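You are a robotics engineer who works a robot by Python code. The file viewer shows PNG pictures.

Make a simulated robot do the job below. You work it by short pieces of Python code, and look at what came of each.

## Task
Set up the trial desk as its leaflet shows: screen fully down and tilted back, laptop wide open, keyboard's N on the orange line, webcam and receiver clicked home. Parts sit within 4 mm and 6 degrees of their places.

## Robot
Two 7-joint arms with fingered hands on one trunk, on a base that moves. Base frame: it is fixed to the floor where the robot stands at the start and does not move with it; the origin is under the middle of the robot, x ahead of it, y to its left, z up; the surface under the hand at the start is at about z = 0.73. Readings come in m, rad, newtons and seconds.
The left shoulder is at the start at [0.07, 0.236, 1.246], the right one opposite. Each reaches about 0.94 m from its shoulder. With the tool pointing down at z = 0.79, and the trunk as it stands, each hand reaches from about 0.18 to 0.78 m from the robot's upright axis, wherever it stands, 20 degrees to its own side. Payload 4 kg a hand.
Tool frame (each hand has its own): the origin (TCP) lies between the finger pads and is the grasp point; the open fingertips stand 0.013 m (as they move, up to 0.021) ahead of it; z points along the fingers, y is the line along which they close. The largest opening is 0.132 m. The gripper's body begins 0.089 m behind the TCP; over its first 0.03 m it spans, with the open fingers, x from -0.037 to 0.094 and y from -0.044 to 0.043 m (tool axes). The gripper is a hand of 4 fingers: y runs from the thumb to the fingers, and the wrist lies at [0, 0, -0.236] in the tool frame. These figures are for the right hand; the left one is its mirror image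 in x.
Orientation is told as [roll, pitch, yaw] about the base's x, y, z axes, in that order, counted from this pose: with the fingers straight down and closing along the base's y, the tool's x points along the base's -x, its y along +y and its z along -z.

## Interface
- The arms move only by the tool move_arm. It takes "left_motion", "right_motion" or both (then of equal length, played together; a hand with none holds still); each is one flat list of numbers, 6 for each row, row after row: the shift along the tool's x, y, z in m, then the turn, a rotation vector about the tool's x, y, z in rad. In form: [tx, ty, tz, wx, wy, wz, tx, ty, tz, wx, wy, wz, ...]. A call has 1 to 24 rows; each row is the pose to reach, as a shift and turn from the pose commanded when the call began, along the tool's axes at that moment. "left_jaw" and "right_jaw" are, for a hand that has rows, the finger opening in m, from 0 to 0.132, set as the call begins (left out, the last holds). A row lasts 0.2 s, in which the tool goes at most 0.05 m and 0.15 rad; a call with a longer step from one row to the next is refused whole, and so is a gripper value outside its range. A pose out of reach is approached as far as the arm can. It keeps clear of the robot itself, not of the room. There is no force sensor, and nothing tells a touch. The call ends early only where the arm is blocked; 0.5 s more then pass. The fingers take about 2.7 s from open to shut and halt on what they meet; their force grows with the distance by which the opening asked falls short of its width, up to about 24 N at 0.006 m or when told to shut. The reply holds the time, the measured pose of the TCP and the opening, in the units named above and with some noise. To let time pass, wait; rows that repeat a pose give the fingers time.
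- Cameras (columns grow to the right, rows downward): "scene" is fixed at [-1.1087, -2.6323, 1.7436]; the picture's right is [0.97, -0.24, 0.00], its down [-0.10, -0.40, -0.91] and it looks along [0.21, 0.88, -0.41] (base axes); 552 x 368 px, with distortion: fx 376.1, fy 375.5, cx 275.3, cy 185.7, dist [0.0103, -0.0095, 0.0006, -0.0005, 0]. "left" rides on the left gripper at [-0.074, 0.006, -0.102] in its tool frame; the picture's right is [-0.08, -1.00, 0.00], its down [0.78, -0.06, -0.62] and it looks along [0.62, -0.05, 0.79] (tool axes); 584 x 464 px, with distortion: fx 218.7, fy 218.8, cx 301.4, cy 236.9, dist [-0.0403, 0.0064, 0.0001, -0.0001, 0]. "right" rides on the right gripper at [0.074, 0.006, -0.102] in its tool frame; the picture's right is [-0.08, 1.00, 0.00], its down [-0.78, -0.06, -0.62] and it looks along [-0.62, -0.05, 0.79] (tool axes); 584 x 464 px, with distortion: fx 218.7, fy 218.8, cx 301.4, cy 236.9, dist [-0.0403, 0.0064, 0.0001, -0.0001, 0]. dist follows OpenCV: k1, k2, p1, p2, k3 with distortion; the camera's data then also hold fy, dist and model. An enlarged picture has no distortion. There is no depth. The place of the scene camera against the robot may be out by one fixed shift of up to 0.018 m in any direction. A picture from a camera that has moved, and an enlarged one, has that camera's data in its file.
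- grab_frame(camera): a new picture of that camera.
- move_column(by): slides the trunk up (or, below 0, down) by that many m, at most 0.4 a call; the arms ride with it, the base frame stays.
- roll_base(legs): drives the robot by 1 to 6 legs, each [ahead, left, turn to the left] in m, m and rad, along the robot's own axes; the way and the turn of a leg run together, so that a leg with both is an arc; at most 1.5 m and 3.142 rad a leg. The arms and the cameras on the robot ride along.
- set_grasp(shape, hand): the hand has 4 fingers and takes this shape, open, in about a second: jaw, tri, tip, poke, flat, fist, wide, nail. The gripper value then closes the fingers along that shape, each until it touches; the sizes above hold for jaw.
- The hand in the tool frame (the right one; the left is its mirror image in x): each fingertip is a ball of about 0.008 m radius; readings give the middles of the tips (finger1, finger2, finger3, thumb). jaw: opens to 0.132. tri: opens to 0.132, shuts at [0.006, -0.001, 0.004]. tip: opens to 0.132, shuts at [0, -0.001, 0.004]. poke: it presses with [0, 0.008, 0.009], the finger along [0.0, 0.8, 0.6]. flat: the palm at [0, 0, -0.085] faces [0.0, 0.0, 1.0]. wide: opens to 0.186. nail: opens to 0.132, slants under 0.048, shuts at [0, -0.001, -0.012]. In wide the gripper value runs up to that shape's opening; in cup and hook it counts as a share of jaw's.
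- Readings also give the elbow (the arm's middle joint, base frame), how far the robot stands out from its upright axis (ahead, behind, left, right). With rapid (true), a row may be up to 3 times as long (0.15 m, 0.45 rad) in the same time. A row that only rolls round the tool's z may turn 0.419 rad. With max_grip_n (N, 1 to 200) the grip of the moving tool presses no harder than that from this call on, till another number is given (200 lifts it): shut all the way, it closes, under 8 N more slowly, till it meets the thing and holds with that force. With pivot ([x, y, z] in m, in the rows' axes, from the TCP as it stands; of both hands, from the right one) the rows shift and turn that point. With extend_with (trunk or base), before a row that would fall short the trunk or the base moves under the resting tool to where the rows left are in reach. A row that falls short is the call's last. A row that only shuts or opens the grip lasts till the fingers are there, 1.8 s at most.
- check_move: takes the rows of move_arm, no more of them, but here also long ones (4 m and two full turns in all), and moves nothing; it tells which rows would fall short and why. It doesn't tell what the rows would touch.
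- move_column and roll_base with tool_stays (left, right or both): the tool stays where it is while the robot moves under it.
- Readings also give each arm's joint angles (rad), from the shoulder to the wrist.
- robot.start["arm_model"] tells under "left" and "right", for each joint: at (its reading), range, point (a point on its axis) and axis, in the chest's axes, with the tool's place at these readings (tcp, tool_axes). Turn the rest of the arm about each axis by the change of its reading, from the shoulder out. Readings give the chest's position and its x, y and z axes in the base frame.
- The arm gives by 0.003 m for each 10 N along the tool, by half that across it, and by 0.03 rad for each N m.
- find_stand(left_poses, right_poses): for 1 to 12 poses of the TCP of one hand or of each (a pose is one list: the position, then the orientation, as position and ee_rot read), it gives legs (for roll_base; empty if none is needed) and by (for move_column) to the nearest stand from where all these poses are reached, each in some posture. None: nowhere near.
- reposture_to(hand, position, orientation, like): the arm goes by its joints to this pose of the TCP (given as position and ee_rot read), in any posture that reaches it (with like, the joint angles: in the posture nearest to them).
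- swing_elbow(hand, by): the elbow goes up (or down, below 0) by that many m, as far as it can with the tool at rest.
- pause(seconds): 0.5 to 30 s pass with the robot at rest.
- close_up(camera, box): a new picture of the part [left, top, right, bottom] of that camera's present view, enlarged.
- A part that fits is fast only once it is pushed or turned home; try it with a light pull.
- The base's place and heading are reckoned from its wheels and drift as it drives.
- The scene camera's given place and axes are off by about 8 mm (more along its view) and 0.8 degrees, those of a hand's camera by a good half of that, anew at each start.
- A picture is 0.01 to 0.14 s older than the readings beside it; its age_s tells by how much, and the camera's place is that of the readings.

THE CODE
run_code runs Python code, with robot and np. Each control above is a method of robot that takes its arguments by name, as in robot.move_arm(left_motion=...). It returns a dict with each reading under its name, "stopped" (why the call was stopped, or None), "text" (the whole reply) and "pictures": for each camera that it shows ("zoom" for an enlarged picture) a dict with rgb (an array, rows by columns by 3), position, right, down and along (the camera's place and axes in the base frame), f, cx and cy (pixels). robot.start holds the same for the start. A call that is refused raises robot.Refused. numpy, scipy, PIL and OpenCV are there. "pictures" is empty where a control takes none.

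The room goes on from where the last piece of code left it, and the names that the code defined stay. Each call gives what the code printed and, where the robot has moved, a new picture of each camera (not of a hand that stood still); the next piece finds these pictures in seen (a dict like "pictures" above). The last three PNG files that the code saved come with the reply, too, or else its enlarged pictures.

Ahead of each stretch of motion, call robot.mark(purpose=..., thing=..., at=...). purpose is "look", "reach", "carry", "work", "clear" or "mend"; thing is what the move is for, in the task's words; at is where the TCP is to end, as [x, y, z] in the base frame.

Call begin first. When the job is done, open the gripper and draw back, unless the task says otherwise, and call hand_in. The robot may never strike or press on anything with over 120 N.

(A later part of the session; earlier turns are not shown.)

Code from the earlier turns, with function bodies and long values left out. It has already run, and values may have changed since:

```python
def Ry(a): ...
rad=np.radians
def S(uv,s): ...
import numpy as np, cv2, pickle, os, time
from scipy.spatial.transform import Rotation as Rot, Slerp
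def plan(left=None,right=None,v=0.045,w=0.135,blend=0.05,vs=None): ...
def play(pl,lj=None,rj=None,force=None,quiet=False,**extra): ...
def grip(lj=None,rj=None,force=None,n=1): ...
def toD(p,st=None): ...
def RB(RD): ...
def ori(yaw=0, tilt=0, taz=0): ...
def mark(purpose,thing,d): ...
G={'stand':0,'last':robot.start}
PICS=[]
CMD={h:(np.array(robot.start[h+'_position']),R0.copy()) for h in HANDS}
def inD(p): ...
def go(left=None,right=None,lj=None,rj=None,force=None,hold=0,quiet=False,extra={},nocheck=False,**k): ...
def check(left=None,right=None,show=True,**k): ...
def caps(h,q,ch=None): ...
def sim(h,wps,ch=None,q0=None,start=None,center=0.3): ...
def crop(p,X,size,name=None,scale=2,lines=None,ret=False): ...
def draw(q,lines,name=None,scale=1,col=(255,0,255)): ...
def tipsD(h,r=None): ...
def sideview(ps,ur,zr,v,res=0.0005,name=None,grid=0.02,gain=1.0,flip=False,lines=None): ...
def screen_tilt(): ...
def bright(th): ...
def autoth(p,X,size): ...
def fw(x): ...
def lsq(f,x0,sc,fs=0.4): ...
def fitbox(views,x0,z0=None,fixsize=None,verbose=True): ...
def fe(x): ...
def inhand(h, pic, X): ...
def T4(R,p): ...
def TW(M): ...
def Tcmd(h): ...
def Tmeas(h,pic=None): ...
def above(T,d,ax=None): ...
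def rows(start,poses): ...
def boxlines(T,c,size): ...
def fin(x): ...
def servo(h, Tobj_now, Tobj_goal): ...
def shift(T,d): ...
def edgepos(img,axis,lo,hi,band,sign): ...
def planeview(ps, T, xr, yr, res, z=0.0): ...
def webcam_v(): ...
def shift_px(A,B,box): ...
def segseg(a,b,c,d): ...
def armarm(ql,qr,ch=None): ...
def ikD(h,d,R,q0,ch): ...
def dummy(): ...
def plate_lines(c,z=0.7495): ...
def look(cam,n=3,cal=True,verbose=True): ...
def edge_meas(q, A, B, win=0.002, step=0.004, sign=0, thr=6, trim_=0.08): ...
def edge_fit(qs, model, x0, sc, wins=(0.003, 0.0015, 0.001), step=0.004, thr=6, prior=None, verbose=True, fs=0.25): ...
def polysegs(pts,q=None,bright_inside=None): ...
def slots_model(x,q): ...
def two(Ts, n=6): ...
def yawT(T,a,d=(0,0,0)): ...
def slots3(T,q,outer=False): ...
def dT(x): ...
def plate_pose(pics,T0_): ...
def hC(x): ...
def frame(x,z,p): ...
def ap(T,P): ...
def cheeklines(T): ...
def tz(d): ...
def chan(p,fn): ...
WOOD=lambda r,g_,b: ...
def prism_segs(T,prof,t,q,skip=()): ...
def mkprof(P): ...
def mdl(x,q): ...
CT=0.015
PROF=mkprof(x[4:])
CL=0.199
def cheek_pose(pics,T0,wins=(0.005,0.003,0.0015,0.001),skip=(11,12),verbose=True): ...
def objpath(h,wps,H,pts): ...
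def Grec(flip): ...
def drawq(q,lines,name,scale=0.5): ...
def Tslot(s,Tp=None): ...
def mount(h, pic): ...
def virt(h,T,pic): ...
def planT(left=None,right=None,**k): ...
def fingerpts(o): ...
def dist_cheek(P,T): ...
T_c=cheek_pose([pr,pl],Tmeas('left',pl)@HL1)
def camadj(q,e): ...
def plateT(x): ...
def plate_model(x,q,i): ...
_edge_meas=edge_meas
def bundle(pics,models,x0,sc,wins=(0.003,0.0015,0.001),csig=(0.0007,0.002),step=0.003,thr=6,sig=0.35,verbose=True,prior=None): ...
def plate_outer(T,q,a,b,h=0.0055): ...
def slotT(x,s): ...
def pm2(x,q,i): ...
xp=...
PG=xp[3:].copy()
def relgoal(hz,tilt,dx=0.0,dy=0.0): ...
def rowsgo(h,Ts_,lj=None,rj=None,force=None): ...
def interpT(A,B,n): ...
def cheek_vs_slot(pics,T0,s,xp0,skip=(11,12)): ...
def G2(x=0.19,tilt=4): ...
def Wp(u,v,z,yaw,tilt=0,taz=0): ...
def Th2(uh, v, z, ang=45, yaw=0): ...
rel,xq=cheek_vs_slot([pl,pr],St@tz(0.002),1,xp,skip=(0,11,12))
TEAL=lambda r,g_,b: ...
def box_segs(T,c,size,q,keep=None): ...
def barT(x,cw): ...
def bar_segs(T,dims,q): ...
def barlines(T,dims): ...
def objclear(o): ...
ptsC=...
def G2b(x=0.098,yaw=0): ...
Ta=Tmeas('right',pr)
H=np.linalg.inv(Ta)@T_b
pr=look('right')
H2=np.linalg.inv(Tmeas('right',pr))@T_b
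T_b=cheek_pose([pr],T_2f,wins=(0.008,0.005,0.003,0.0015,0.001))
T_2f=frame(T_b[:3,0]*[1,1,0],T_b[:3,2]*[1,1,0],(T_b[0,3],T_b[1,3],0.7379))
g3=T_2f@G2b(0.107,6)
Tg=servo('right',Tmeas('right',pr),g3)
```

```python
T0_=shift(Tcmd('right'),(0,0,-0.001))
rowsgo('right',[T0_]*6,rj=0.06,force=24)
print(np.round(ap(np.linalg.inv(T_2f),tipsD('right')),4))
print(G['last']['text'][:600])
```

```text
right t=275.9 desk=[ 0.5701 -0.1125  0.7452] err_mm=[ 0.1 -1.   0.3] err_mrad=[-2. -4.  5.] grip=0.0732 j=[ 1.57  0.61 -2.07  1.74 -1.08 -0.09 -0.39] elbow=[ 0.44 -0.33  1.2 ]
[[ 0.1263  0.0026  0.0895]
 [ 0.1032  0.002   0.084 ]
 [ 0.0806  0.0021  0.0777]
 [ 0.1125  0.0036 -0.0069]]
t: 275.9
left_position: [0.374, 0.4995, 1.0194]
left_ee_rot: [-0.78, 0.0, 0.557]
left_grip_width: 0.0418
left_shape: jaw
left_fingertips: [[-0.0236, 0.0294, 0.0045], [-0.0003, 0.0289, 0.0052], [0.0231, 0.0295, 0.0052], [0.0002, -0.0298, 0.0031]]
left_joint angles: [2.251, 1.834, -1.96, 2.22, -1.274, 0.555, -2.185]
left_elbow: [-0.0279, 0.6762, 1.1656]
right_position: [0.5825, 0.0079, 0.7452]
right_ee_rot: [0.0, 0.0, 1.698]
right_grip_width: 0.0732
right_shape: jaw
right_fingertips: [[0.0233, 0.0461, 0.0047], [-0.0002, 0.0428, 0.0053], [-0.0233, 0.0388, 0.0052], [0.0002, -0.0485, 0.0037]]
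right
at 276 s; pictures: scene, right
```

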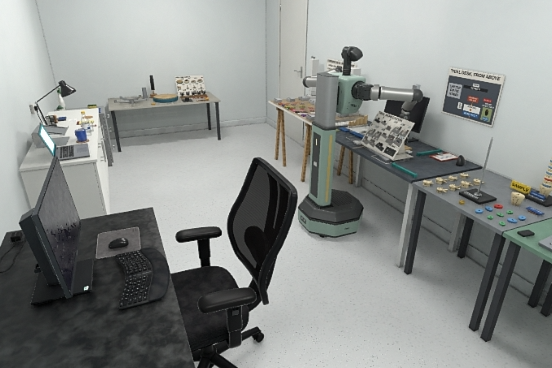

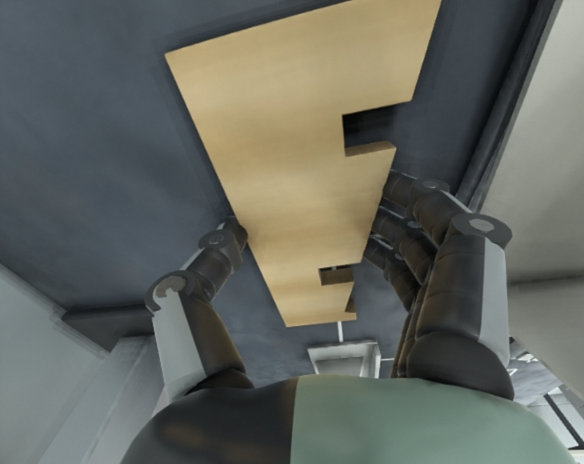

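```python
def lift(h,dz,d=(0,0),first=(0.002,0.005,0.010),step=0.015):
    T0_=Tcmd(h); zs=[z for z in first if z<dz]; z=zs[-1] if zs else 0
    while z<dz-1e-9: z=min(dz,z+step); zs.append(z)
    return [shift(T0_,(d[0]*z/dz,d[1]*z/dz,z)) for z in zs]
H=np.linalg.inv(Tmeas('right',pr))@T_2f
mark('carry','wooden cheek 2',(0.5,0.28,0.93))
rowsgo('right',lift('right',0.04,(-0.01,0)))
pr=look('right')
T_b=cheek_pose([pr],Tmeas('right',pr)@H,wins=(0.008,0.005,0.003,0.0015,0.001))
H2=np.linalg.inv(Tmeas('right',pr))@T_b
print(np.round(ap(np.linalg.inv(T_b),tipsD('right')),4)); print(np.round(np.linalg.inv(H2),4))
```

```text
right t=277.2 desk=[ 0.5607 -0.1114  0.7845] err_mm=[ 0.5  0.2 -0.4] err_mrad=[-2. -4.  5.] grip=0.0732 j=[ 1.64  0.65 -2.05  1.84 -1.13 -0.06 -0.33] elbow=[ 0.44 -0.34  1.22]
pic 70 right n 4 ['holdv1', 'standu0', 'standv0'] e [ 0.4  0.2  0.6 -0.3 -0.   0.2] stand [203.4   1.5   2.9] z 0.7304
edgefit [ 0.0019 -0.0006 -0.0002 -0.0051  0.0129 -0.0058] n 195 inl 195 median 0.06
  cheek [ 0.5985 -0.0035  0.7774] xyz deg [ 89.67   0.39 -87.98]
[[ 0.1245  0.0027  0.09  ]
 [ 0.1015  0.002   0.0841]
 [ 0.079   0.002   0.0776]
 [ 0.1121  0.0042 -0.0065]]
[[ 0.9938 -0.1107  0.0063  0.1065]
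 [ 0.0057 -0.0063 -1.      0.0078]
 [ 0.1108  0.9938 -0.0056  0.042 ]
 [ 0.      0.      0.      1.    ]]
at 277 s; pictures: scene, right, z.png
```

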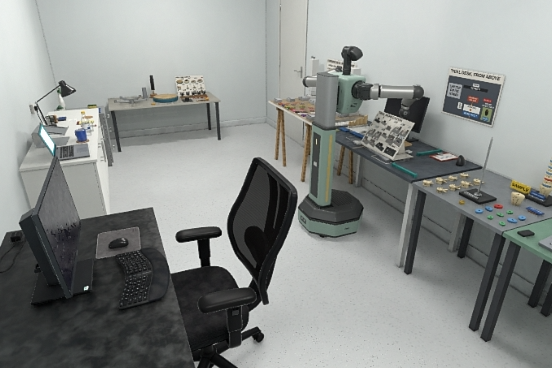

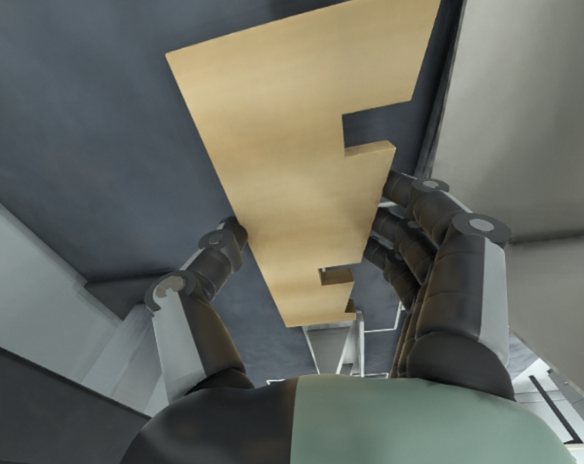

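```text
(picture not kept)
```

```python
def Grec2(): return T4(np.c_[(1,0,0),(0,-1,0),(0,0,-1)],np.array([0.160,0,0.056]))
T_h=Th2(0.425,0.265,0.885,45,15)
Th_tcp=T_h@np.linalg.inv(H2); print(np.round(Th_tcp,3))
wb=[Wp(0.553,-0.09,0.86,86,6,90),Wp(0.545,0.13,0.905,80,20,95),Wp(0.52,0.25,0.915,50,35,100),TW(Th_tcp)]
o=objpath('right',wb,H2,ptsC); print(objclear(o)); print(np.round(o[:,:,2].min(1),3)); print(np.round(o[:,:,1].max(1),3))
dm=np.min(np.linalg.norm(o[:,:,None,:]-tipsD('left')[None,None],axis=-1),axis=(1,2)); print('to left tips',np.round(dm,3))
a=sim('right',wb)
b=sim('left',[TW(T_h@Grec2()@tz(-0.1)),TW(T_h@Grec2())]); print(armarm(b,a))
S2=slotT(xp,-1)
b=sim('left',[Wp(0.50,0.40,0.93,100),TW(shift(S2,(0,0,0.07))@Grec2()),TW(S2@Grec2())],q0=b,start=TW(T_h@Grec2()))
```

```text
[[-0.979 -0.076 -0.188  0.508]
 [-0.185  0.712  0.678  0.312]
 [ 0.082  0.698 -0.711  0.92 ]
 [ 0.     0.     0.     1.   ]]
{'screen': 0.05, 'column': 0.15, 'leaflet': 0.1}
[0.778 0.805 0.833 0.84  0.845 0.849 0.853 0.854 0.852 0.849 0.847 0.847 0.849 0.853 0.858 0.864 0.872 0.878 0.88 ]
[-0.     0.009  0.037  0.078  0.12   0.163  0.206  0.244  0.27   0.294  0.316  0.335  0.345  0.353  0.357  0.361  0.364  0.365  0.366]
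to left tips [0.464 0.438 0.396 0.352 0.308 0.265 0.223 0.187 0.166 0.149 0.137 0.13  0.133 0.135 0.132 0.124 0.108 0.095 0.09 ]
  worst 0.0000 minmargin 0.26 [ 1.36  0.16 -1.51  1.59 -0.89  0.13  1.25] elbow [ 0.49 -0.17  1.15] j5 [0.56 0.1  1.15]
  clearance {'screen': (0.044, 'hand'), 'leaflet': (0.069, 'cam')}
  worst 0.0000 minmargin 0.16 [ 0.86  1.65 -1.14  2.34 -0.69  0.3  -2.14] elbow [0.16 0.67 1.22] j5 [0.38 0.51 1.15]
  clearance {}
(0.1, 'hand', 'cam')
  worst 0.0000 minmargin 0.04 [ 1.58  0.62 -1.94  1.48 -1.21  0.04  0.88] elbow [0.45 0.5  1.21] j5 [0.64 0.32 1.11]
  clearance {'screen': (0.034, 'hand')}
at 277 s; pictures: none, as the robot has not moved
```

```python
go(right=wb,v=0.04)
pr=look('right'); pl=look('left')
T_b=cheek_pose([pr,pl],Tmeas('right',pr)@H2)
print(np.round(ap(np.linalg.inv(T_b),tipsD('right')),4))
draw(pl,cheeklines(T_b),'b.png',0.7)
```

```text
right t=281.4 desk=[0.5071 0.3135 0.9185] err_mm=[-1.2  0.9 -1.7] err_mrad=[-3. -1.  2.] grip=0.0729 j=[ 1.31  0.16 -1.45  1.6  -0.95  0.09  1.22] elbow=[ 0.48 -0.17  1.13]
pic 71 right n 4 ['numv1', 'standu0', 'standv0'] e [-0.8 -0.3  0.9  0.1 -0.8 -0.2] stand [203.2   1.4   3.4] z 0.7307
pic 72 left n 14 ['holdu0', 'kb', 'numv0', 'orange', 'padu0', 'standu0'] e [-0.1 -0.7  1.1  0.7 -0.2  0.3] stand [203.1   1.2   3.5] z 0.7306
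edgefit [ 0.0002  0.0012  0.0021  0.0124  0.0031 -0.0001] n 308 inl 300 median 0.08
  cheek [0.616  0.3171 0.8855] xyz deg [  45.94    0.08 -164.72]
[[ 0.1239  0.0024  0.0893]
 [ 0.101   0.0018  0.0833]
 [ 0.0792  0.0024  0.0765]
 [ 0.1118  0.0026 -0.0073]]
at 281 s; pictures: scene, right, z.png, b.png
```

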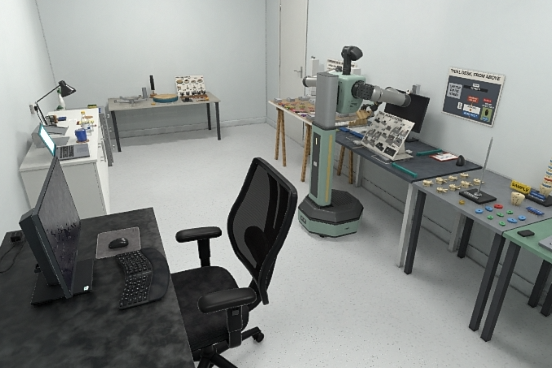

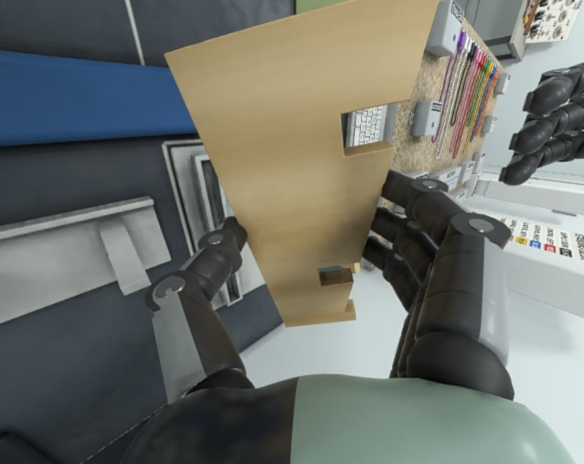

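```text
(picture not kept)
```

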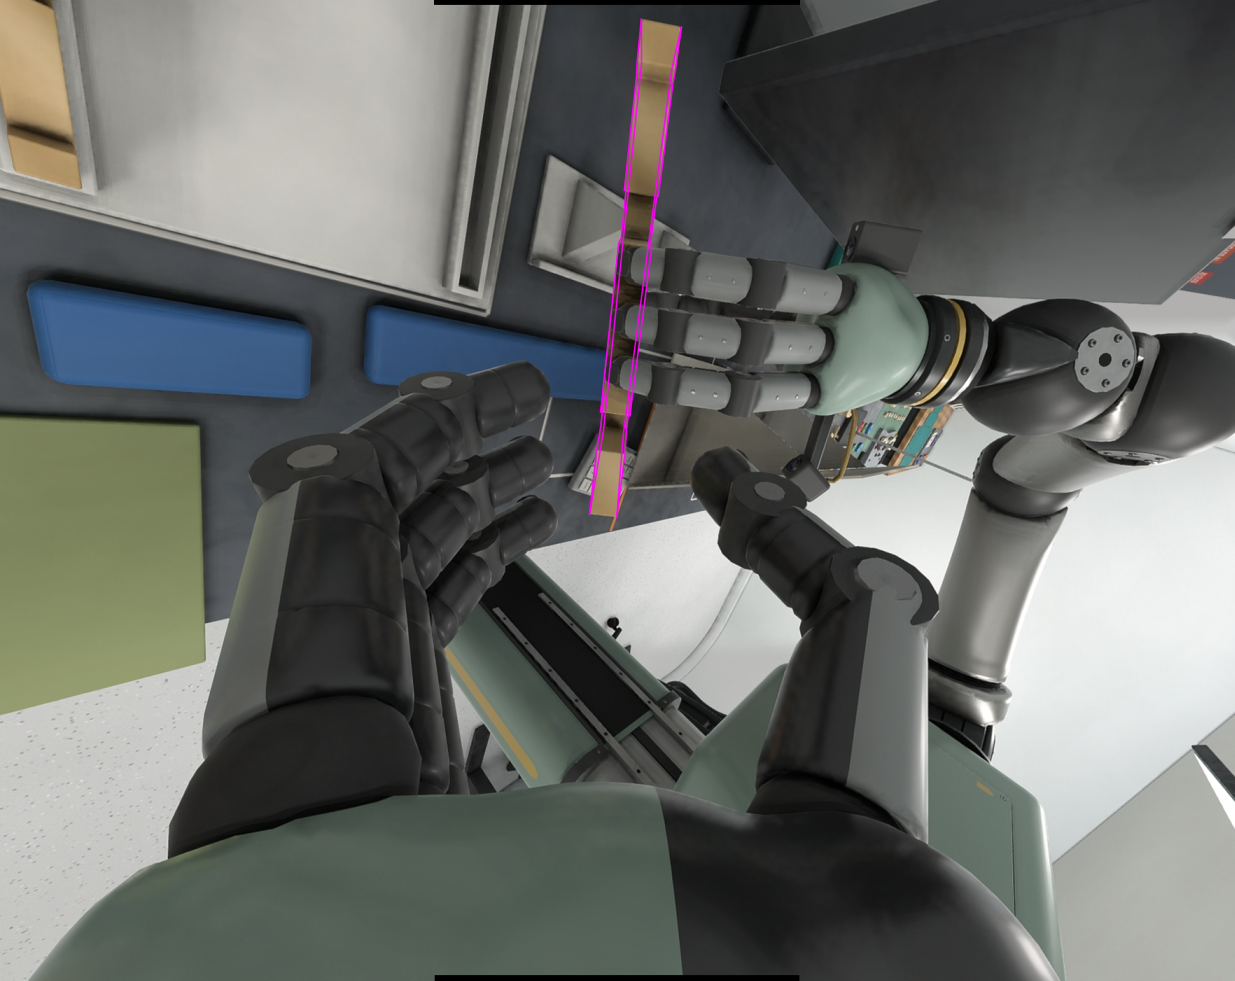

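```python
TR=Tmeas('right',pr); q_=inD(pl)
def onplane(q,uv,T,ax,val):
    d=q['along']+q['right']*(uv[0]-q['cx'])/q['f']+q['down']*(uv[1]-q['cy'])/q['f']
    Ti=np.linalg.inv(T); o=ap(Ti,q['position']); d=Ti[:3,:3]@d; return o+d*(val-o[ax])/d[ax]
for uv in [(852,222),(922,232),(912,275),(843,262),(800,455),(830,485),(1075,298),(1060,435),(955,295),(940,408)]:
    print(uv,np.round(onplane(q_,S(uv,0.7),TR,1,0.0),3))
goal=T_b@Grec2()
mark('reach','wooden cheek 2',goal[:3,3])
Tl=servo('left',Tmeas('left',pl),goal)
go(left=[TW(Tl@tz(-0.085)),TW(Tl)],lj=0.036,v=0.03)
print(np.round(ap(np.linalg.inv(T_b),tipsD('left')),4))
```

```text
(852, 222) [-0.057  0.    -0.101]
(922, 232) [-0.058  0.    -0.139]
(912, 275) [-0.038  0.    -0.142]
(843, 262) [-0.039  0.    -0.103]
(800, 455) [ 0.07   0.    -0.114]
(830, 485) [ 0.088  0.    -0.141]
(1075, 298) [-0.039  0.    -0.237]
(1060, 435) [ 0.036  0.    -0.275]
(955, 295) [-0.032  0.    -0.17 ]
(940, 408) [ 0.029  0.    -0.191]
left t=283.9 desk=[0.4486 0.3144 0.9247] err_mm=[-0.6  0.8  1. ] err_mrad=[-3.  2.  2.] grip=0.0353 j=[ 2.    1.7  -2.22  2.36 -0.8   0.29 -2.17] elbow=[0.14 0.67 1.19]
[[ 0.1386 -0.0257  0.0516]
 [ 0.1628 -0.0266  0.0521]
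 [ 0.186  -0.0267  0.053 ]
 [ 0.1625  0.0265  0.0532]]
at 284 s; pictures: scene, left
```

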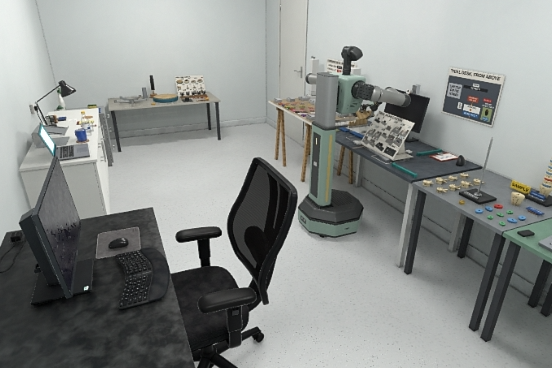

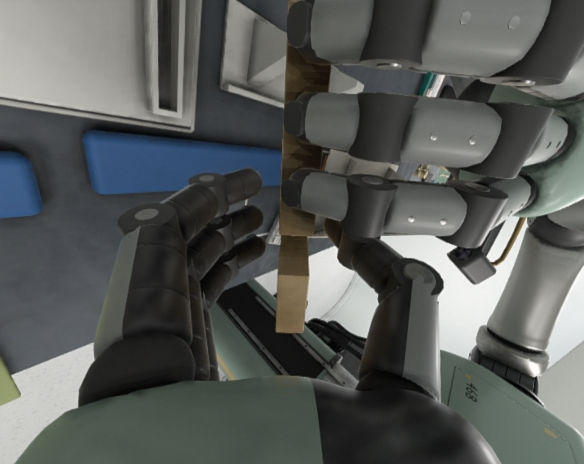

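```python
rowsgo('left',[Tcmd('left')]*5,lj=0.0,force=24)
t_=ap(np.linalg.inv(T_b),tipsD('left')); print(np.round(t_,4))
assert 0.009<G['last']['left_grip_width']<0.0135
mark('clear','wooden cheek 2',(0.53,0.2,0.93))
rowsgo('right',[Tcmd('right')]*4,rj=0.097)
go(right=[TW(Tcmd('right')@tz(-0.045))],v=0.03)
pr=look('right'); pl=look('left')
T_b=cheek_pose([pr,pl],T_b)
HL1=np.linalg.inv(Tmeas('left',pl))@T_b
_caps0=caps
def caps(h,q,ch=None):
    return _caps0(h,q,ch)
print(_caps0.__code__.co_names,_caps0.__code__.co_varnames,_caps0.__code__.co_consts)
```

```text
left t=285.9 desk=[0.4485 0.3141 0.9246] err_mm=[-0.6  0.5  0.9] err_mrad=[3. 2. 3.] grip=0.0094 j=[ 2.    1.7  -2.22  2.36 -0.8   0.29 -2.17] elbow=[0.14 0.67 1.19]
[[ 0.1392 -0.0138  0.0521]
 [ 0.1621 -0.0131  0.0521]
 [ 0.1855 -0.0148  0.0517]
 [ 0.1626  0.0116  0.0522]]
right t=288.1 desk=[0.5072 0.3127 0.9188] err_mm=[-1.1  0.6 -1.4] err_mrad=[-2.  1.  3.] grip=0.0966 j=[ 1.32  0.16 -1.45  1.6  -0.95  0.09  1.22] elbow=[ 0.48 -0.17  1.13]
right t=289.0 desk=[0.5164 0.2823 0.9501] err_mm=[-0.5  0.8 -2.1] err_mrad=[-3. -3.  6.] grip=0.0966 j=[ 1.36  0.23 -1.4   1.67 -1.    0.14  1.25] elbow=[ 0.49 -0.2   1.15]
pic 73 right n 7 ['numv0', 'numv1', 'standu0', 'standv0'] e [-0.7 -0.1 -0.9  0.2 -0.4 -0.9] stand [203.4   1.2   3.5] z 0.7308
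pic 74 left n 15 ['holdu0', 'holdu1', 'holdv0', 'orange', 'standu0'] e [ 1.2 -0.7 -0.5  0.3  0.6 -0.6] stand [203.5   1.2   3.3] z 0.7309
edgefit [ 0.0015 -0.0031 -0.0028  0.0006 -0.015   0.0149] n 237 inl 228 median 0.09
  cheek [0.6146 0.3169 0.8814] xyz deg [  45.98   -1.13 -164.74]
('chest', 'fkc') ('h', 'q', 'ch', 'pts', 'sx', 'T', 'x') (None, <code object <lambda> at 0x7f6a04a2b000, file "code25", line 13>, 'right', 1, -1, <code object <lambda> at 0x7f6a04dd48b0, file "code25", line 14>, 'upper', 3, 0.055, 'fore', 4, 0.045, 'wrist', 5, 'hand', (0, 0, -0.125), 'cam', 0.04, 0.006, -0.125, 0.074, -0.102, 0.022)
at 289 s; pictures: scene, right, left, z.png
```

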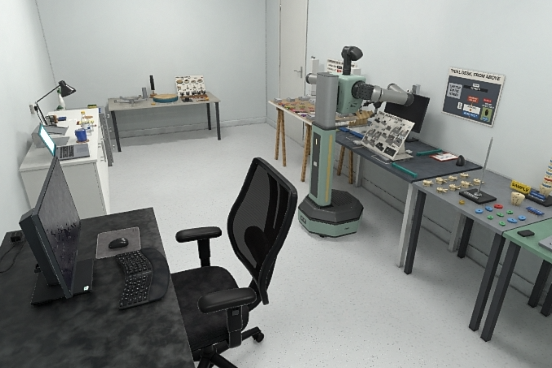

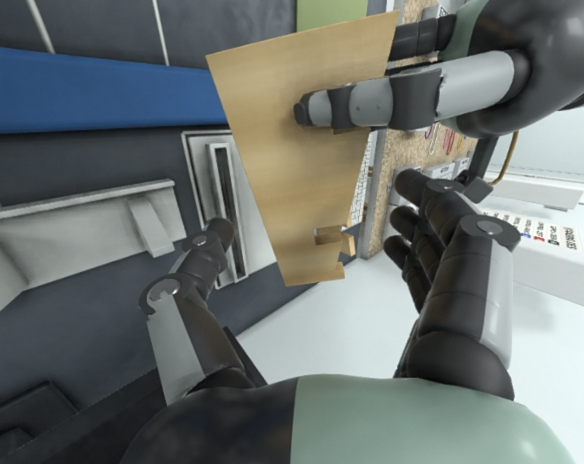

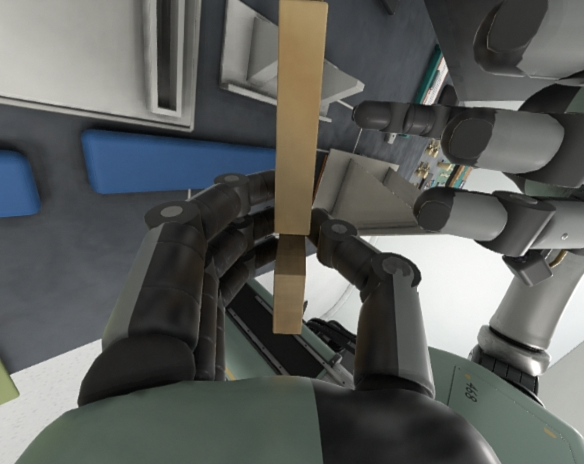

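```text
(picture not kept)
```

```python
def caps(h,q,ch=None):
    c=list(_caps0(h,q,ch))
    hand=[k for k in c if k[0]=='hand'][0]; cam=[k for k in c if k[0]=='cam'][0]
    z=(hand[2]-hand[1]); z/=np.linalg.norm(z); d=cam[2]-hand[2]; d-=z*(d@z); d/=np.linalg.norm(d)
    c.append(('box',hand[2]-0.04*d+0.012*z,hand[2]-0.04*d-0.005*z,0.02)); return c
S2=slotT(xq,-1)
Rv=T4(ori(80,18,85),np.array([0.548,0.195,0.845]))
drawq(virt('right',Rv,PICS[63]),cheeklines(shift(S2,(0,0,0.022))),'a.png')
Lg=servo('left',T_b,S2@relgoal(0.010,0.7))
lw=[Wp(0.47,0.36,0.945,60,25,290),Wp(0.53,0.37,0.945,120,5,290),TW(shift(Lg,(-0.02,0.015,0.10))),TW(shift(Lg,(0,0,0.04))),TW(Lg)]
rw=[Wp(0.53,0.215,0.93,45,32,95),TW(Rv)]
o=objpath('left',lw,HL1,ptsC); print(objclear(o)); print(np.round(o[:,:,2].min(1),3))
a=sim('right',rw); b=sim('left',lw); print(armarm(b,a))
pp=planT(lw,rw)
print(np.round([dist_cheek(ap(R_,fingerpts(0.1)),L_@HL1) for L_,R_ in zip(pp['left'],pp['right'])],3))
print(np.round([np.linalg.norm(ap(R_,fingerpts(0.1))[:,None]-ap(L_,np.r_[fingerpts(0.015),fingerpts(0.06)*[1,1,2],[(-0.08,0,-0.11)]])[None],axis=-1).min() for L_,R_ in zip(pp['left'],pp['right'])],3))
```

```text
{'screen': 0.072, 'column': 0.278, 'leaflet': 0.226}
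[0.875 0.868 0.861 0.855 0.85  0.846 0.844 0.843 0.844 0.846 0.849 0.852 0.856 0.861 0.866 0.87  0.87  0.87  0.87  0.869 0.868 0.867 0.863 0.848 0.808 0.775
 0.764]
  worst 0.0000 minmargin 0.43 [ 1.57  0.16 -1.79  1.67 -1.03 -0.03  0.1 ] elbow [ 0.49 -0.17  1.21] j5 [0.54 0.1  1.14]
  clearance {'screen': (0.068, 'hand'), 'leaflet': (0.071, 'cam')}
  worst 0.0000 minmargin 0.09 [ 1.66  0.6  -1.99  1.5  -1.23  0.12  0.89] elbow [0.45 0.5  1.23] j5 [0.65 0.32 1.14]
  clearance {'screen': (0.034, 'hand')}
(0.086, 'cam', 'box')
[0.043 0.047 0.05  0.051 0.05  0.046 0.043 0.044 0.045 0.045 0.045 0.049 0.053 0.06  0.07  0.082 0.096 0.109 0.119 0.123 0.121 0.115 0.104 0.092 0.086 0.087
 0.088]
[0.042 0.032 0.024 0.027 0.033 0.036 0.043 0.049 0.06  0.071 0.07  0.067 0.067 0.065 0.062 0.063 0.069 0.078 0.089 0.094 0.1   0.108 0.117 0.121 0.103 0.093
 0.089]
at 289 s; pictures: a.png
```

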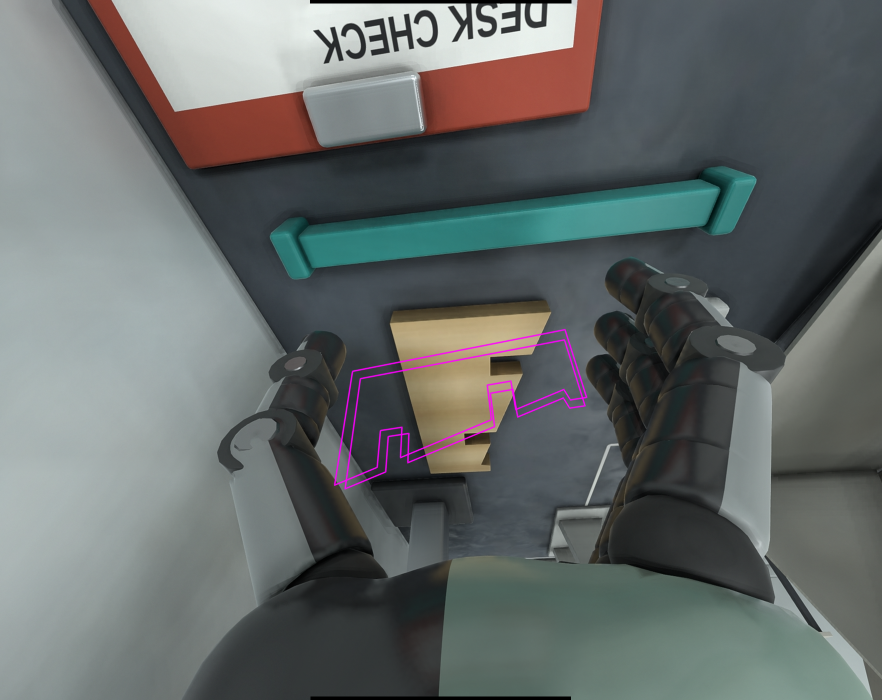

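```python
def stagger(left,right,dl=0,dr=0,kl={},kr={}):
    a=plan(left=left,**kl)['left']; b=plan(right=right,**kr)['right']
    a=[CMD['left']]*dl+list(a); b=[CMD['right']]*dr+list(b); n=max(len(a),len(b))
    return dict(left=a+[a[-1]]*(n-len(a)),right=b+[b[-1]]*(n-len(b)))
def toT(pl_): return {h:[T4(RB(np.eye(3)).T@R_,toD(P_)) for (P_,R_) in pl_[h]] for h in pl_}
lw=[Wp(0.465,0.365,0.965,60,18,300),Wp(0.53,0.37,0.955,120,3,290),TW(shift(Lg,(-0.02,0.015,0.10))),TW(shift(Lg,(0,0,0.04))),TW(Lg)]
P_=stagger(lw,rw,dl=2); pp=toT(P_)
print(np.round([ap(L_@HL1,ptsC)[:,2].min() for L_ in pp['left']],3))
dd=np.round([np.linalg.norm(ap(R_,fingerpts(0.1))[:,None]-ap(L_,np.r_[fingerpts(0.015),fingerpts(0.06)*[1,1,2],[(-0.08,0,-0.11)]])[None],axis=-1).min() for L_,R_ in zip(pp['left'],pp['right'])],3); print(dd)
check(left=lw); check(right=rw)
assert dd.min()>0.04
mark('carry','wooden cheek 2',Lg[:3,3])
play(P_)
pl=look('left'); pr=look('right')
T_c=cheek_pose([pr,pl],Tmeas('left',pl)@HL1)
rel,xq2=cheek_vs_slot([pl,pr],T_c,-1,np.r_[xq,PG])
draw(pr,cheeklines(T_c),'a.png',0.8)
```

```text
[0.877 0.877 0.876 0.873 0.871 0.87  0.871 0.872 0.874 0.876 0.877 0.877 0.878 0.879 0.88  0.882 0.884 0.885 0.883 0.881 0.879 0.876 0.874 0.87  0.865 0.849
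 0.808 0.775 0.764]
[0.043 0.036 0.033 0.022 0.032 0.042 0.054 0.073 0.092 0.114 0.131 0.142 0.144 0.14  0.135 0.132 0.129 0.128 0.128 0.131 0.136 0.136 0.135 0.134 0.135 0.125
 0.103 0.093 0.089]
check(27 rows): ['every row is in reach']
check(13 rows): ['every row is in reach']
Traceback (most recent call last):
  File "code133", line 11, in <module>
    assert dd.min()>0.04
           ^^^^^^^^^^^^^
AssertionError
at 289 s; pictures: scene
```

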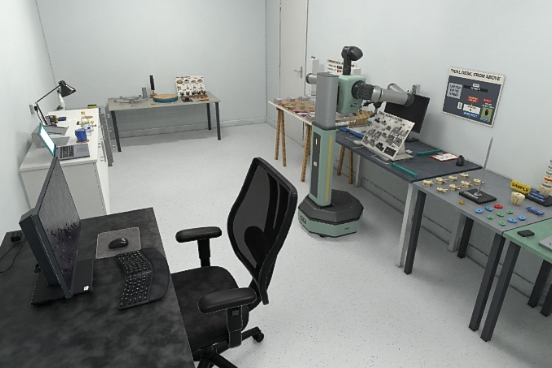

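```python
rw=[Wp(0.535,0.225,0.955,12,42,100),Wp(0.54,0.195,0.92,45,30,95),TW(Rv)]
sim('right',rw)
P_=stagger(lw,rw,dl=1); pp=toT(P_)
dd=np.round([np.linalg.norm(ap(R_,fingerpts(0.1))[:,None]-ap(L_,np.r_[fingerpts(0.015),fingerpts(0.06)*[1,1,2],[(-0.08,0,-0.11)]])[None],axis=-1).min() for L_,R_ in zip(pp['left'],pp['right'])],3); print(dd)
check(right=rw)
assert dd.min()>0.04
mark('carry','wooden cheek 2',Lg[:3,3])
play(P_)
pl=look('left'); pr=look('right')
T_c=cheek_pose([pr,pl],Tmeas('left',pl)@HL1)
rel,xq2=cheek_vs_slot([pl,pr],T_c,-1,np.r_[xq,PG])
draw(pr,cheeklines(T_c),'a.png',0.8)
```

```text
worst 0.0000 minmargin 0.43 [ 1.56  0.16 -1.79  1.67 -1.03 -0.03  0.1 ] elbow [ 0.49 -0.17  1.21] j5 [0.54 0.1  1.14]
  clearance {'screen': (0.064, 'box'), 'leaflet': (0.064, 'cam')}
[0.046 0.057 0.052 0.053 0.063 0.071 0.081 0.094 0.109 0.124 0.133 0.141 0.14  0.135 0.132 0.129 0.128 0.128 0.131 0.136 0.136 0.135 0.134 0.135 0.125 0.103
 0.093 0.089]
check(13 rows): ['every row is in reach']
left t=295.4 desk=[0.6457 0.3237 0.8205] err_mm=[-0.1  1.2 -1.2] err_mrad=[ 0. -4. -0.] grip=0.0103 j=[ 1.74  0.59 -2.1   1.54 -1.15  0.16  0.94] elbow=[0.45 0.49 1.25]
right t=295.4 desk=[0.5491 0.1968 0.8445] err_mm=[ 0.7  2.  -0.5] err_mrad=[-4.  2. -2.] grip=0.0966 j=[ 1.58  0.15 -1.8   1.68 -1.03 -0.03  0.12] elbow=[ 0.49 -0.17  1.21]
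pic 75 left n 6 ['standv0'] e [ 0.1 -0.1 -0.5  0.   0.2 -0. ] stand [203.6   1.3   3.2] z 0.7309
pic 76 right n 17 ['numu0', 'numv0', 'numv1', 'standv0'] e [-0.1  1.6 -1.5  0.2 -0.5 -0.1] stand [203.7   1.3   3.2] z 0.7309
edgefit [-0.0014  0.0003 -0.0013  0.0184 -0.0119 -0.0076] n 241 inl 241 median 0.09
  cheek [0.4826 0.3249 0.7634] xyz deg [ 1.1  -0.16 -0.32]
 x [0.5825, 0.4164, 0.00927, 2e-05, -0.00081, 0.00049, -0.00938, 0.0012, 0.00208]
 sd [0.00064, 0.00058, 0.0018, 0.0001, 0.00013, 0.00017, 0.00173, 0.00134, 0.0009]
 cams [[-0.8, 0.3, 1.7, -4.4, -1.6, 0.8], [0.4, -0.1, 1.0, -2.3, 1.6, -0.3]] n 605 med 0.27
 low corner [-0.95  3.4  27.33] high corner [-0.97  0.53 27.67] deg [ 0.56 -0.1  -0.83]
at 295 s; pictures: scene, right, left, z.png, a.png
```

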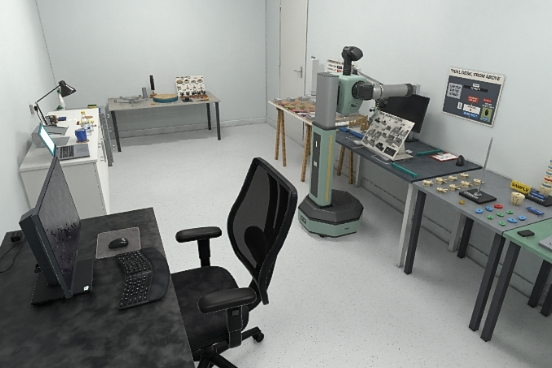

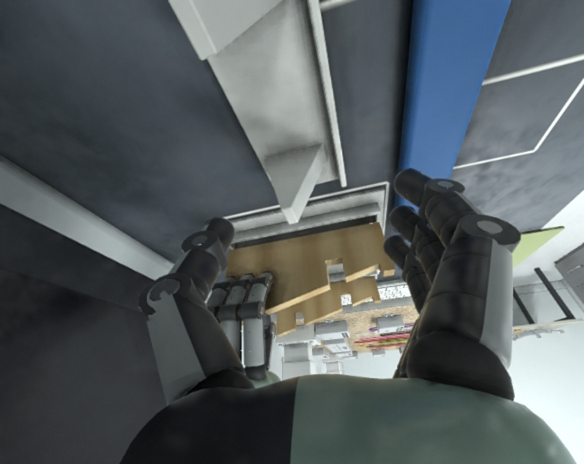

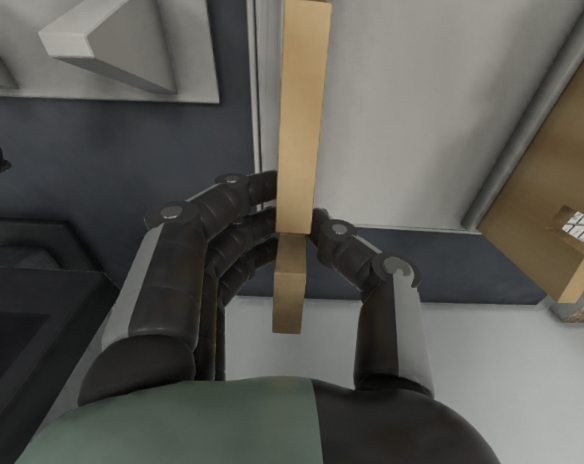

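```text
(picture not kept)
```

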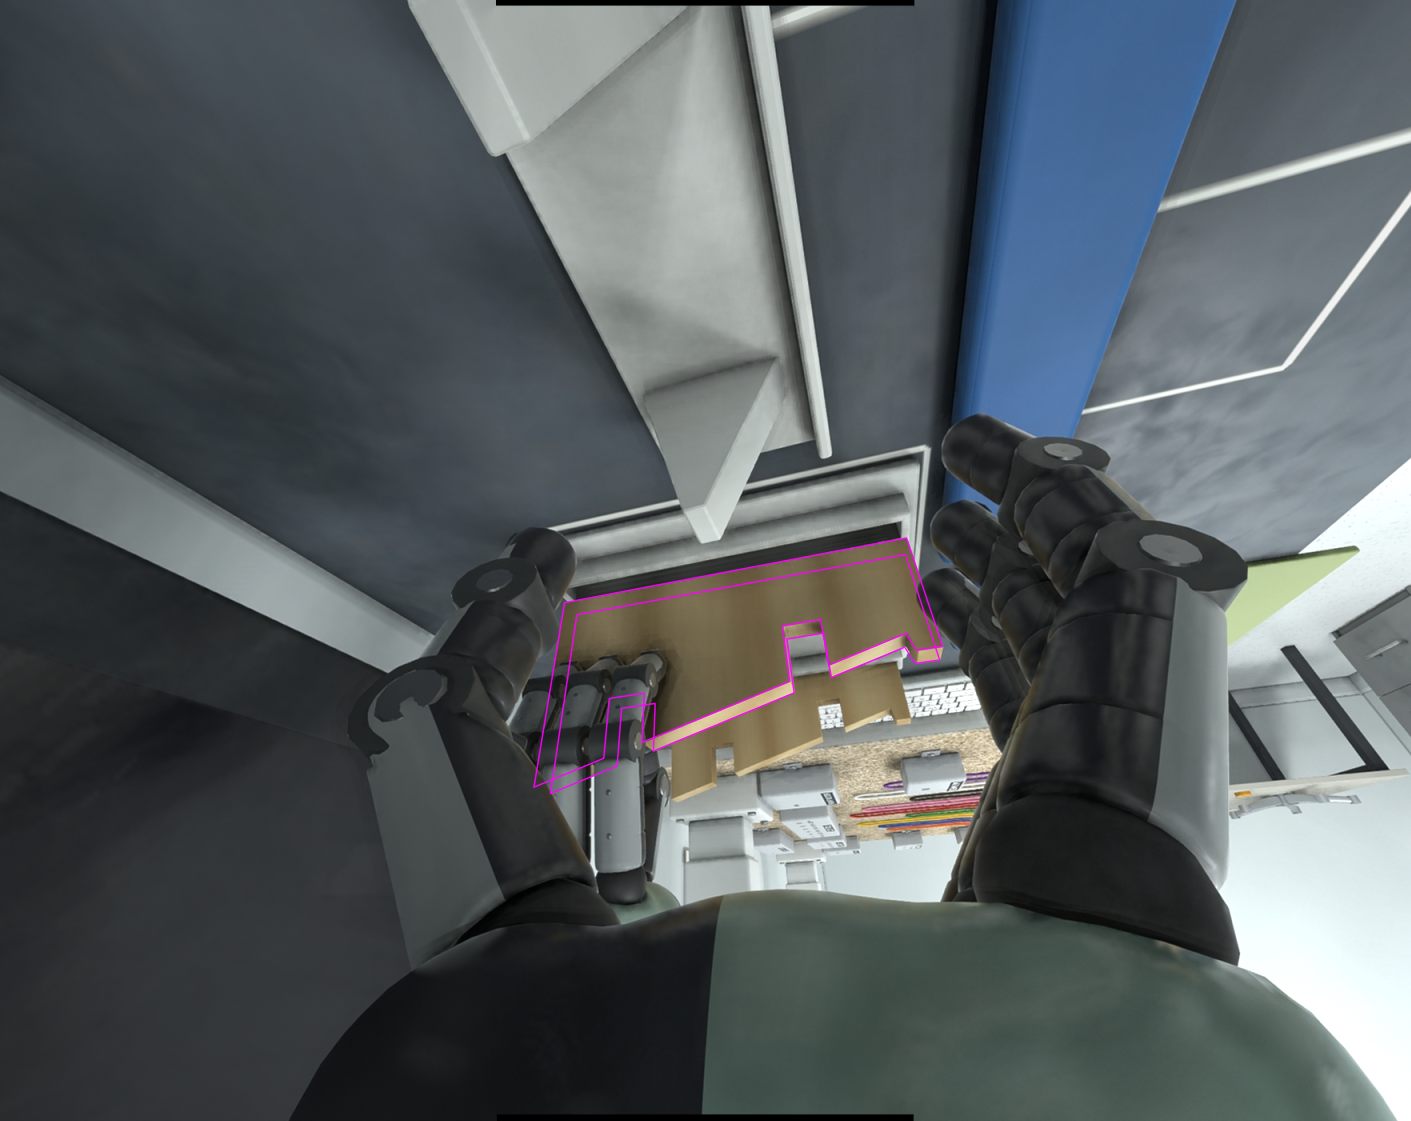

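```python
def edge_meas(q,A,B,*a,**k):
    ms=_edge_meas(q,A,B,*a,**k); bad=q.get('bad')
    if bad is None: return ms
    return [m for m in ms if not bad[int(np.clip(round(m[1][1]),0,bad.shape[0]-1)),int(np.clip(round(m[1][0]),0,bad.shape[1]-1))]]
_chan=chan
def chan(p,fn):
    if fn=='nowood':
        q=dict(p); a=cv2.GaussianBlur(p['rgb'],(0,0),1).astype(int)
        m=((a[...,0]-a[...,2])>22)|((a[...,1]-a[...,0])>35)
        q['bad']=cv2.dilate(m.astype(np.uint8),np.ones((9,9),np.uint8))>0; return q
    return _chan(p,fn)
def cheek_vs_slot(pics,T0,s,xp0,skip=(11,12),show=None):
    def mp(x,q,i):
        sg=pm2(np.r_[x[:3],PG],q,i); return sg[4:] if s==-1 else sg
    rel0=np.linalg.inv(slotT(xp0,s))@T0
    mc=lambda x,q,i: prism_segs(slotT(x,s)@rel0@dT(x[3:9]),PROF,CT,q,skip=skip)
    x,E=bundle(pics,[(mp,'nowood'),(mc,WOOD)],np.r_[xp0[:3],np.zeros(6)],[0.001,0.001,0.005]+[0.001]*3+[0.005]*3,wins=(0.002,0.0012,0.0008),csig=(0.001,0.003),prior=lambda x:(x[:3]-xp0[:3])/np.array([0.001,0.001,0.002]))
    rel=rel0@dT(x[3:9]); print(' low corner',np.round(ap(rel,(0,0,0))*1000,2),'high corner',np.round((ap(rel,(CL,0,0))-[CL,0,0])*1000,2),'deg',np.round(np.degrees(Rot.from_matrix(rel[:3,:3]).as_rotvec()),2))
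    if show:
        for i,(p,nm) in enumerate(zip(pics,show)):
            q=camadj(inD(p),E[i]); drawq(q,[np.array([a,b]) for a,b,_ in mp(x,q,i)+mc(x,q,i)],nm,0.8)
    return rel,x[:3]
xp[:3]=[0.5828,0.4166,0.0100]
rel,xq2=cheek_vs_slot([pl,pr],slotT(xq2,-1)@rel,-1,xp,show=('a.png','b.png'))
```

```text
x [0.58293, 0.41682, 0.00881, 0.00029, -0.00012, -5e-05, 0.00391, -0.00129, 0.0017]
 sd [0.00064, 0.00061, 0.00149, 0.00011, 0.00016, 0.00018, 0.00221, 0.00144, 0.00109]
 cams [[-0.7, -0.2, 2.0, 0.1, -1.3, 1.6], [0.6, -0.1, 0.6, -1.0, 0.3, -0.1]] n 429 med 0.16
 low corner [-1.03  3.15 27.28] high corner [-1.05  0.47 27.87] deg [ 0.78 -0.18 -0.77]
at 295 s; pictures: a.png, b.png
```

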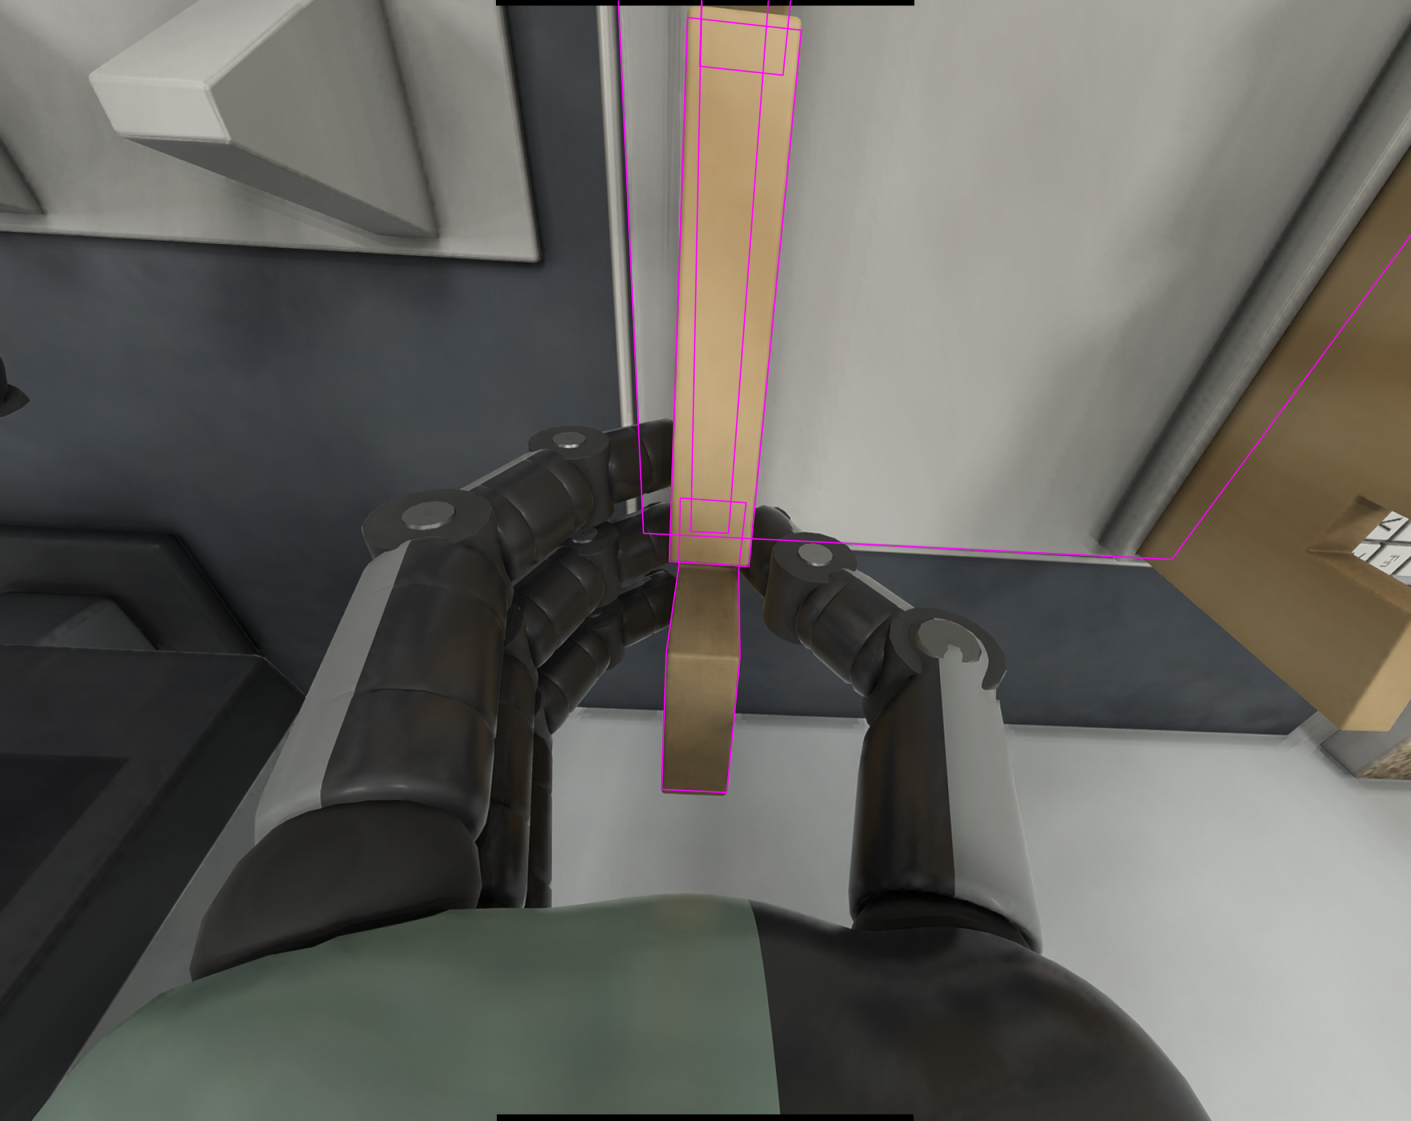

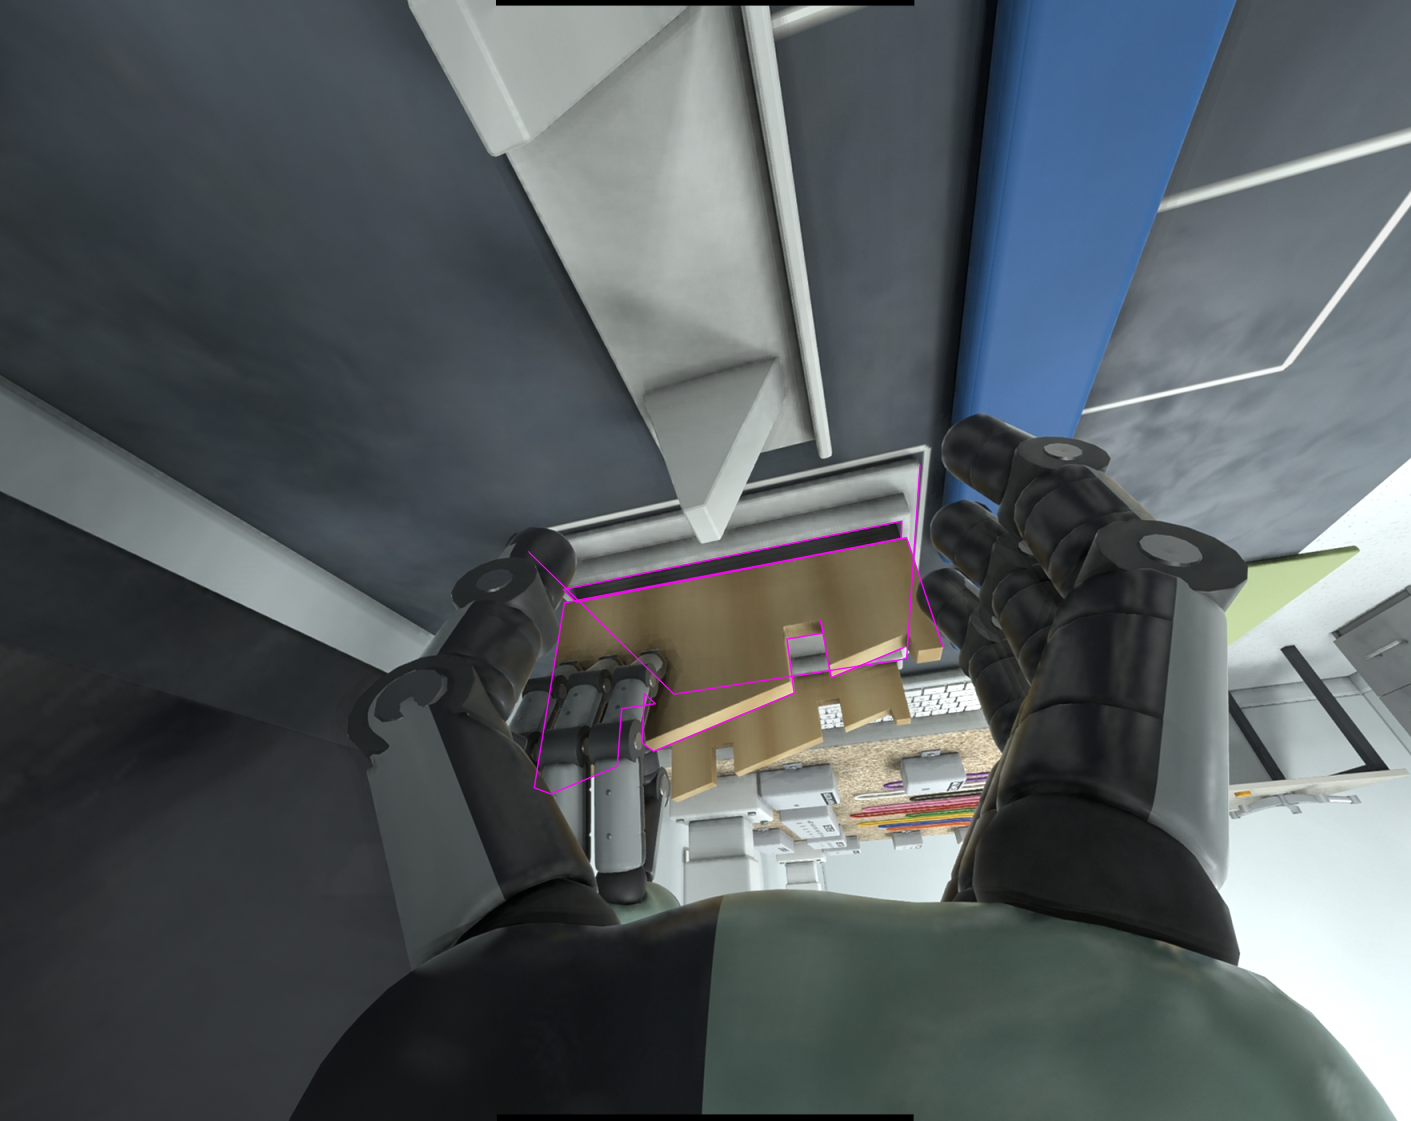

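```python
St=slotT(xq2,-1)
Lg=servo('left',St@rel,St@relgoal(0.002,0.7))
rowsgo('left',interpT(Tcmd('left'),Lg,3)+[Lg])
pl=look('left'); pr=look('right')
rel,xq2=cheek_vs_slot([pl,pr],St@relgoal(0.002,0.7),-1,xp)
crop(pr,ap(St,(0.1,0.0,0.03)),0.26,'c.png',scale=2.2)
```

```text
left t=296.6 desk=[0.6482 0.3212 0.8139] err_mm=[ 0.8 -1.1 -1. ] err_mrad=[ 0. -1.  3.] grip=0.0103 j=[ 1.72  0.58 -2.1   1.51 -1.14  0.19  0.93] elbow=[0.45 0.49 1.24]
pic 77 left n 6 ['standv0'] e [ 0.1  0.   0.2  0.   0.1 -0. ] stand [203.7   1.3   3.2] z 0.7309
pic 78 right n 17 ['numu0', 'numv0', 'numv1', 'standv0'] e [-0.1  1.4 -1.4  0.2 -0.6 -0.1] stand [203.8   1.3   3.1] z 0.7310
 x [0.58281, 0.41718, 0.00884, 0.00033, -0.00193, 0.00051, 0.00259, -0.00155, 0.00064]
 sd [0.00065, 0.00061, 0.0015, 0.00013, 0.00015, 0.00018, 0.00197, 0.00157, 0.00107]
 cams [[-0.5, -0.6, 2.9, 4.8, -1.0, 1.4], [0.5, -0.0, 0.9, -0.9, -0.2, 0.1]] n 416 med 0.18
 low corner [ 0.36 -1.59 23.43] high corner [ 0.35 -1.7  21.31] deg [ 0.15  0.61 -0.03]
at 297 s; pictures: scene, left, z.png, c.png
```

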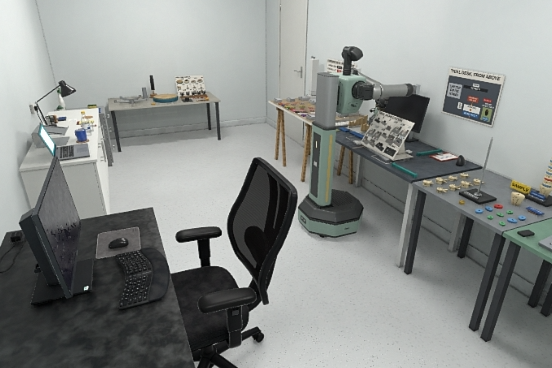

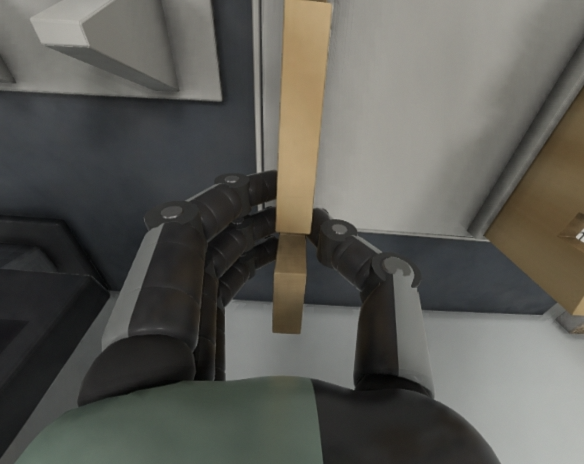

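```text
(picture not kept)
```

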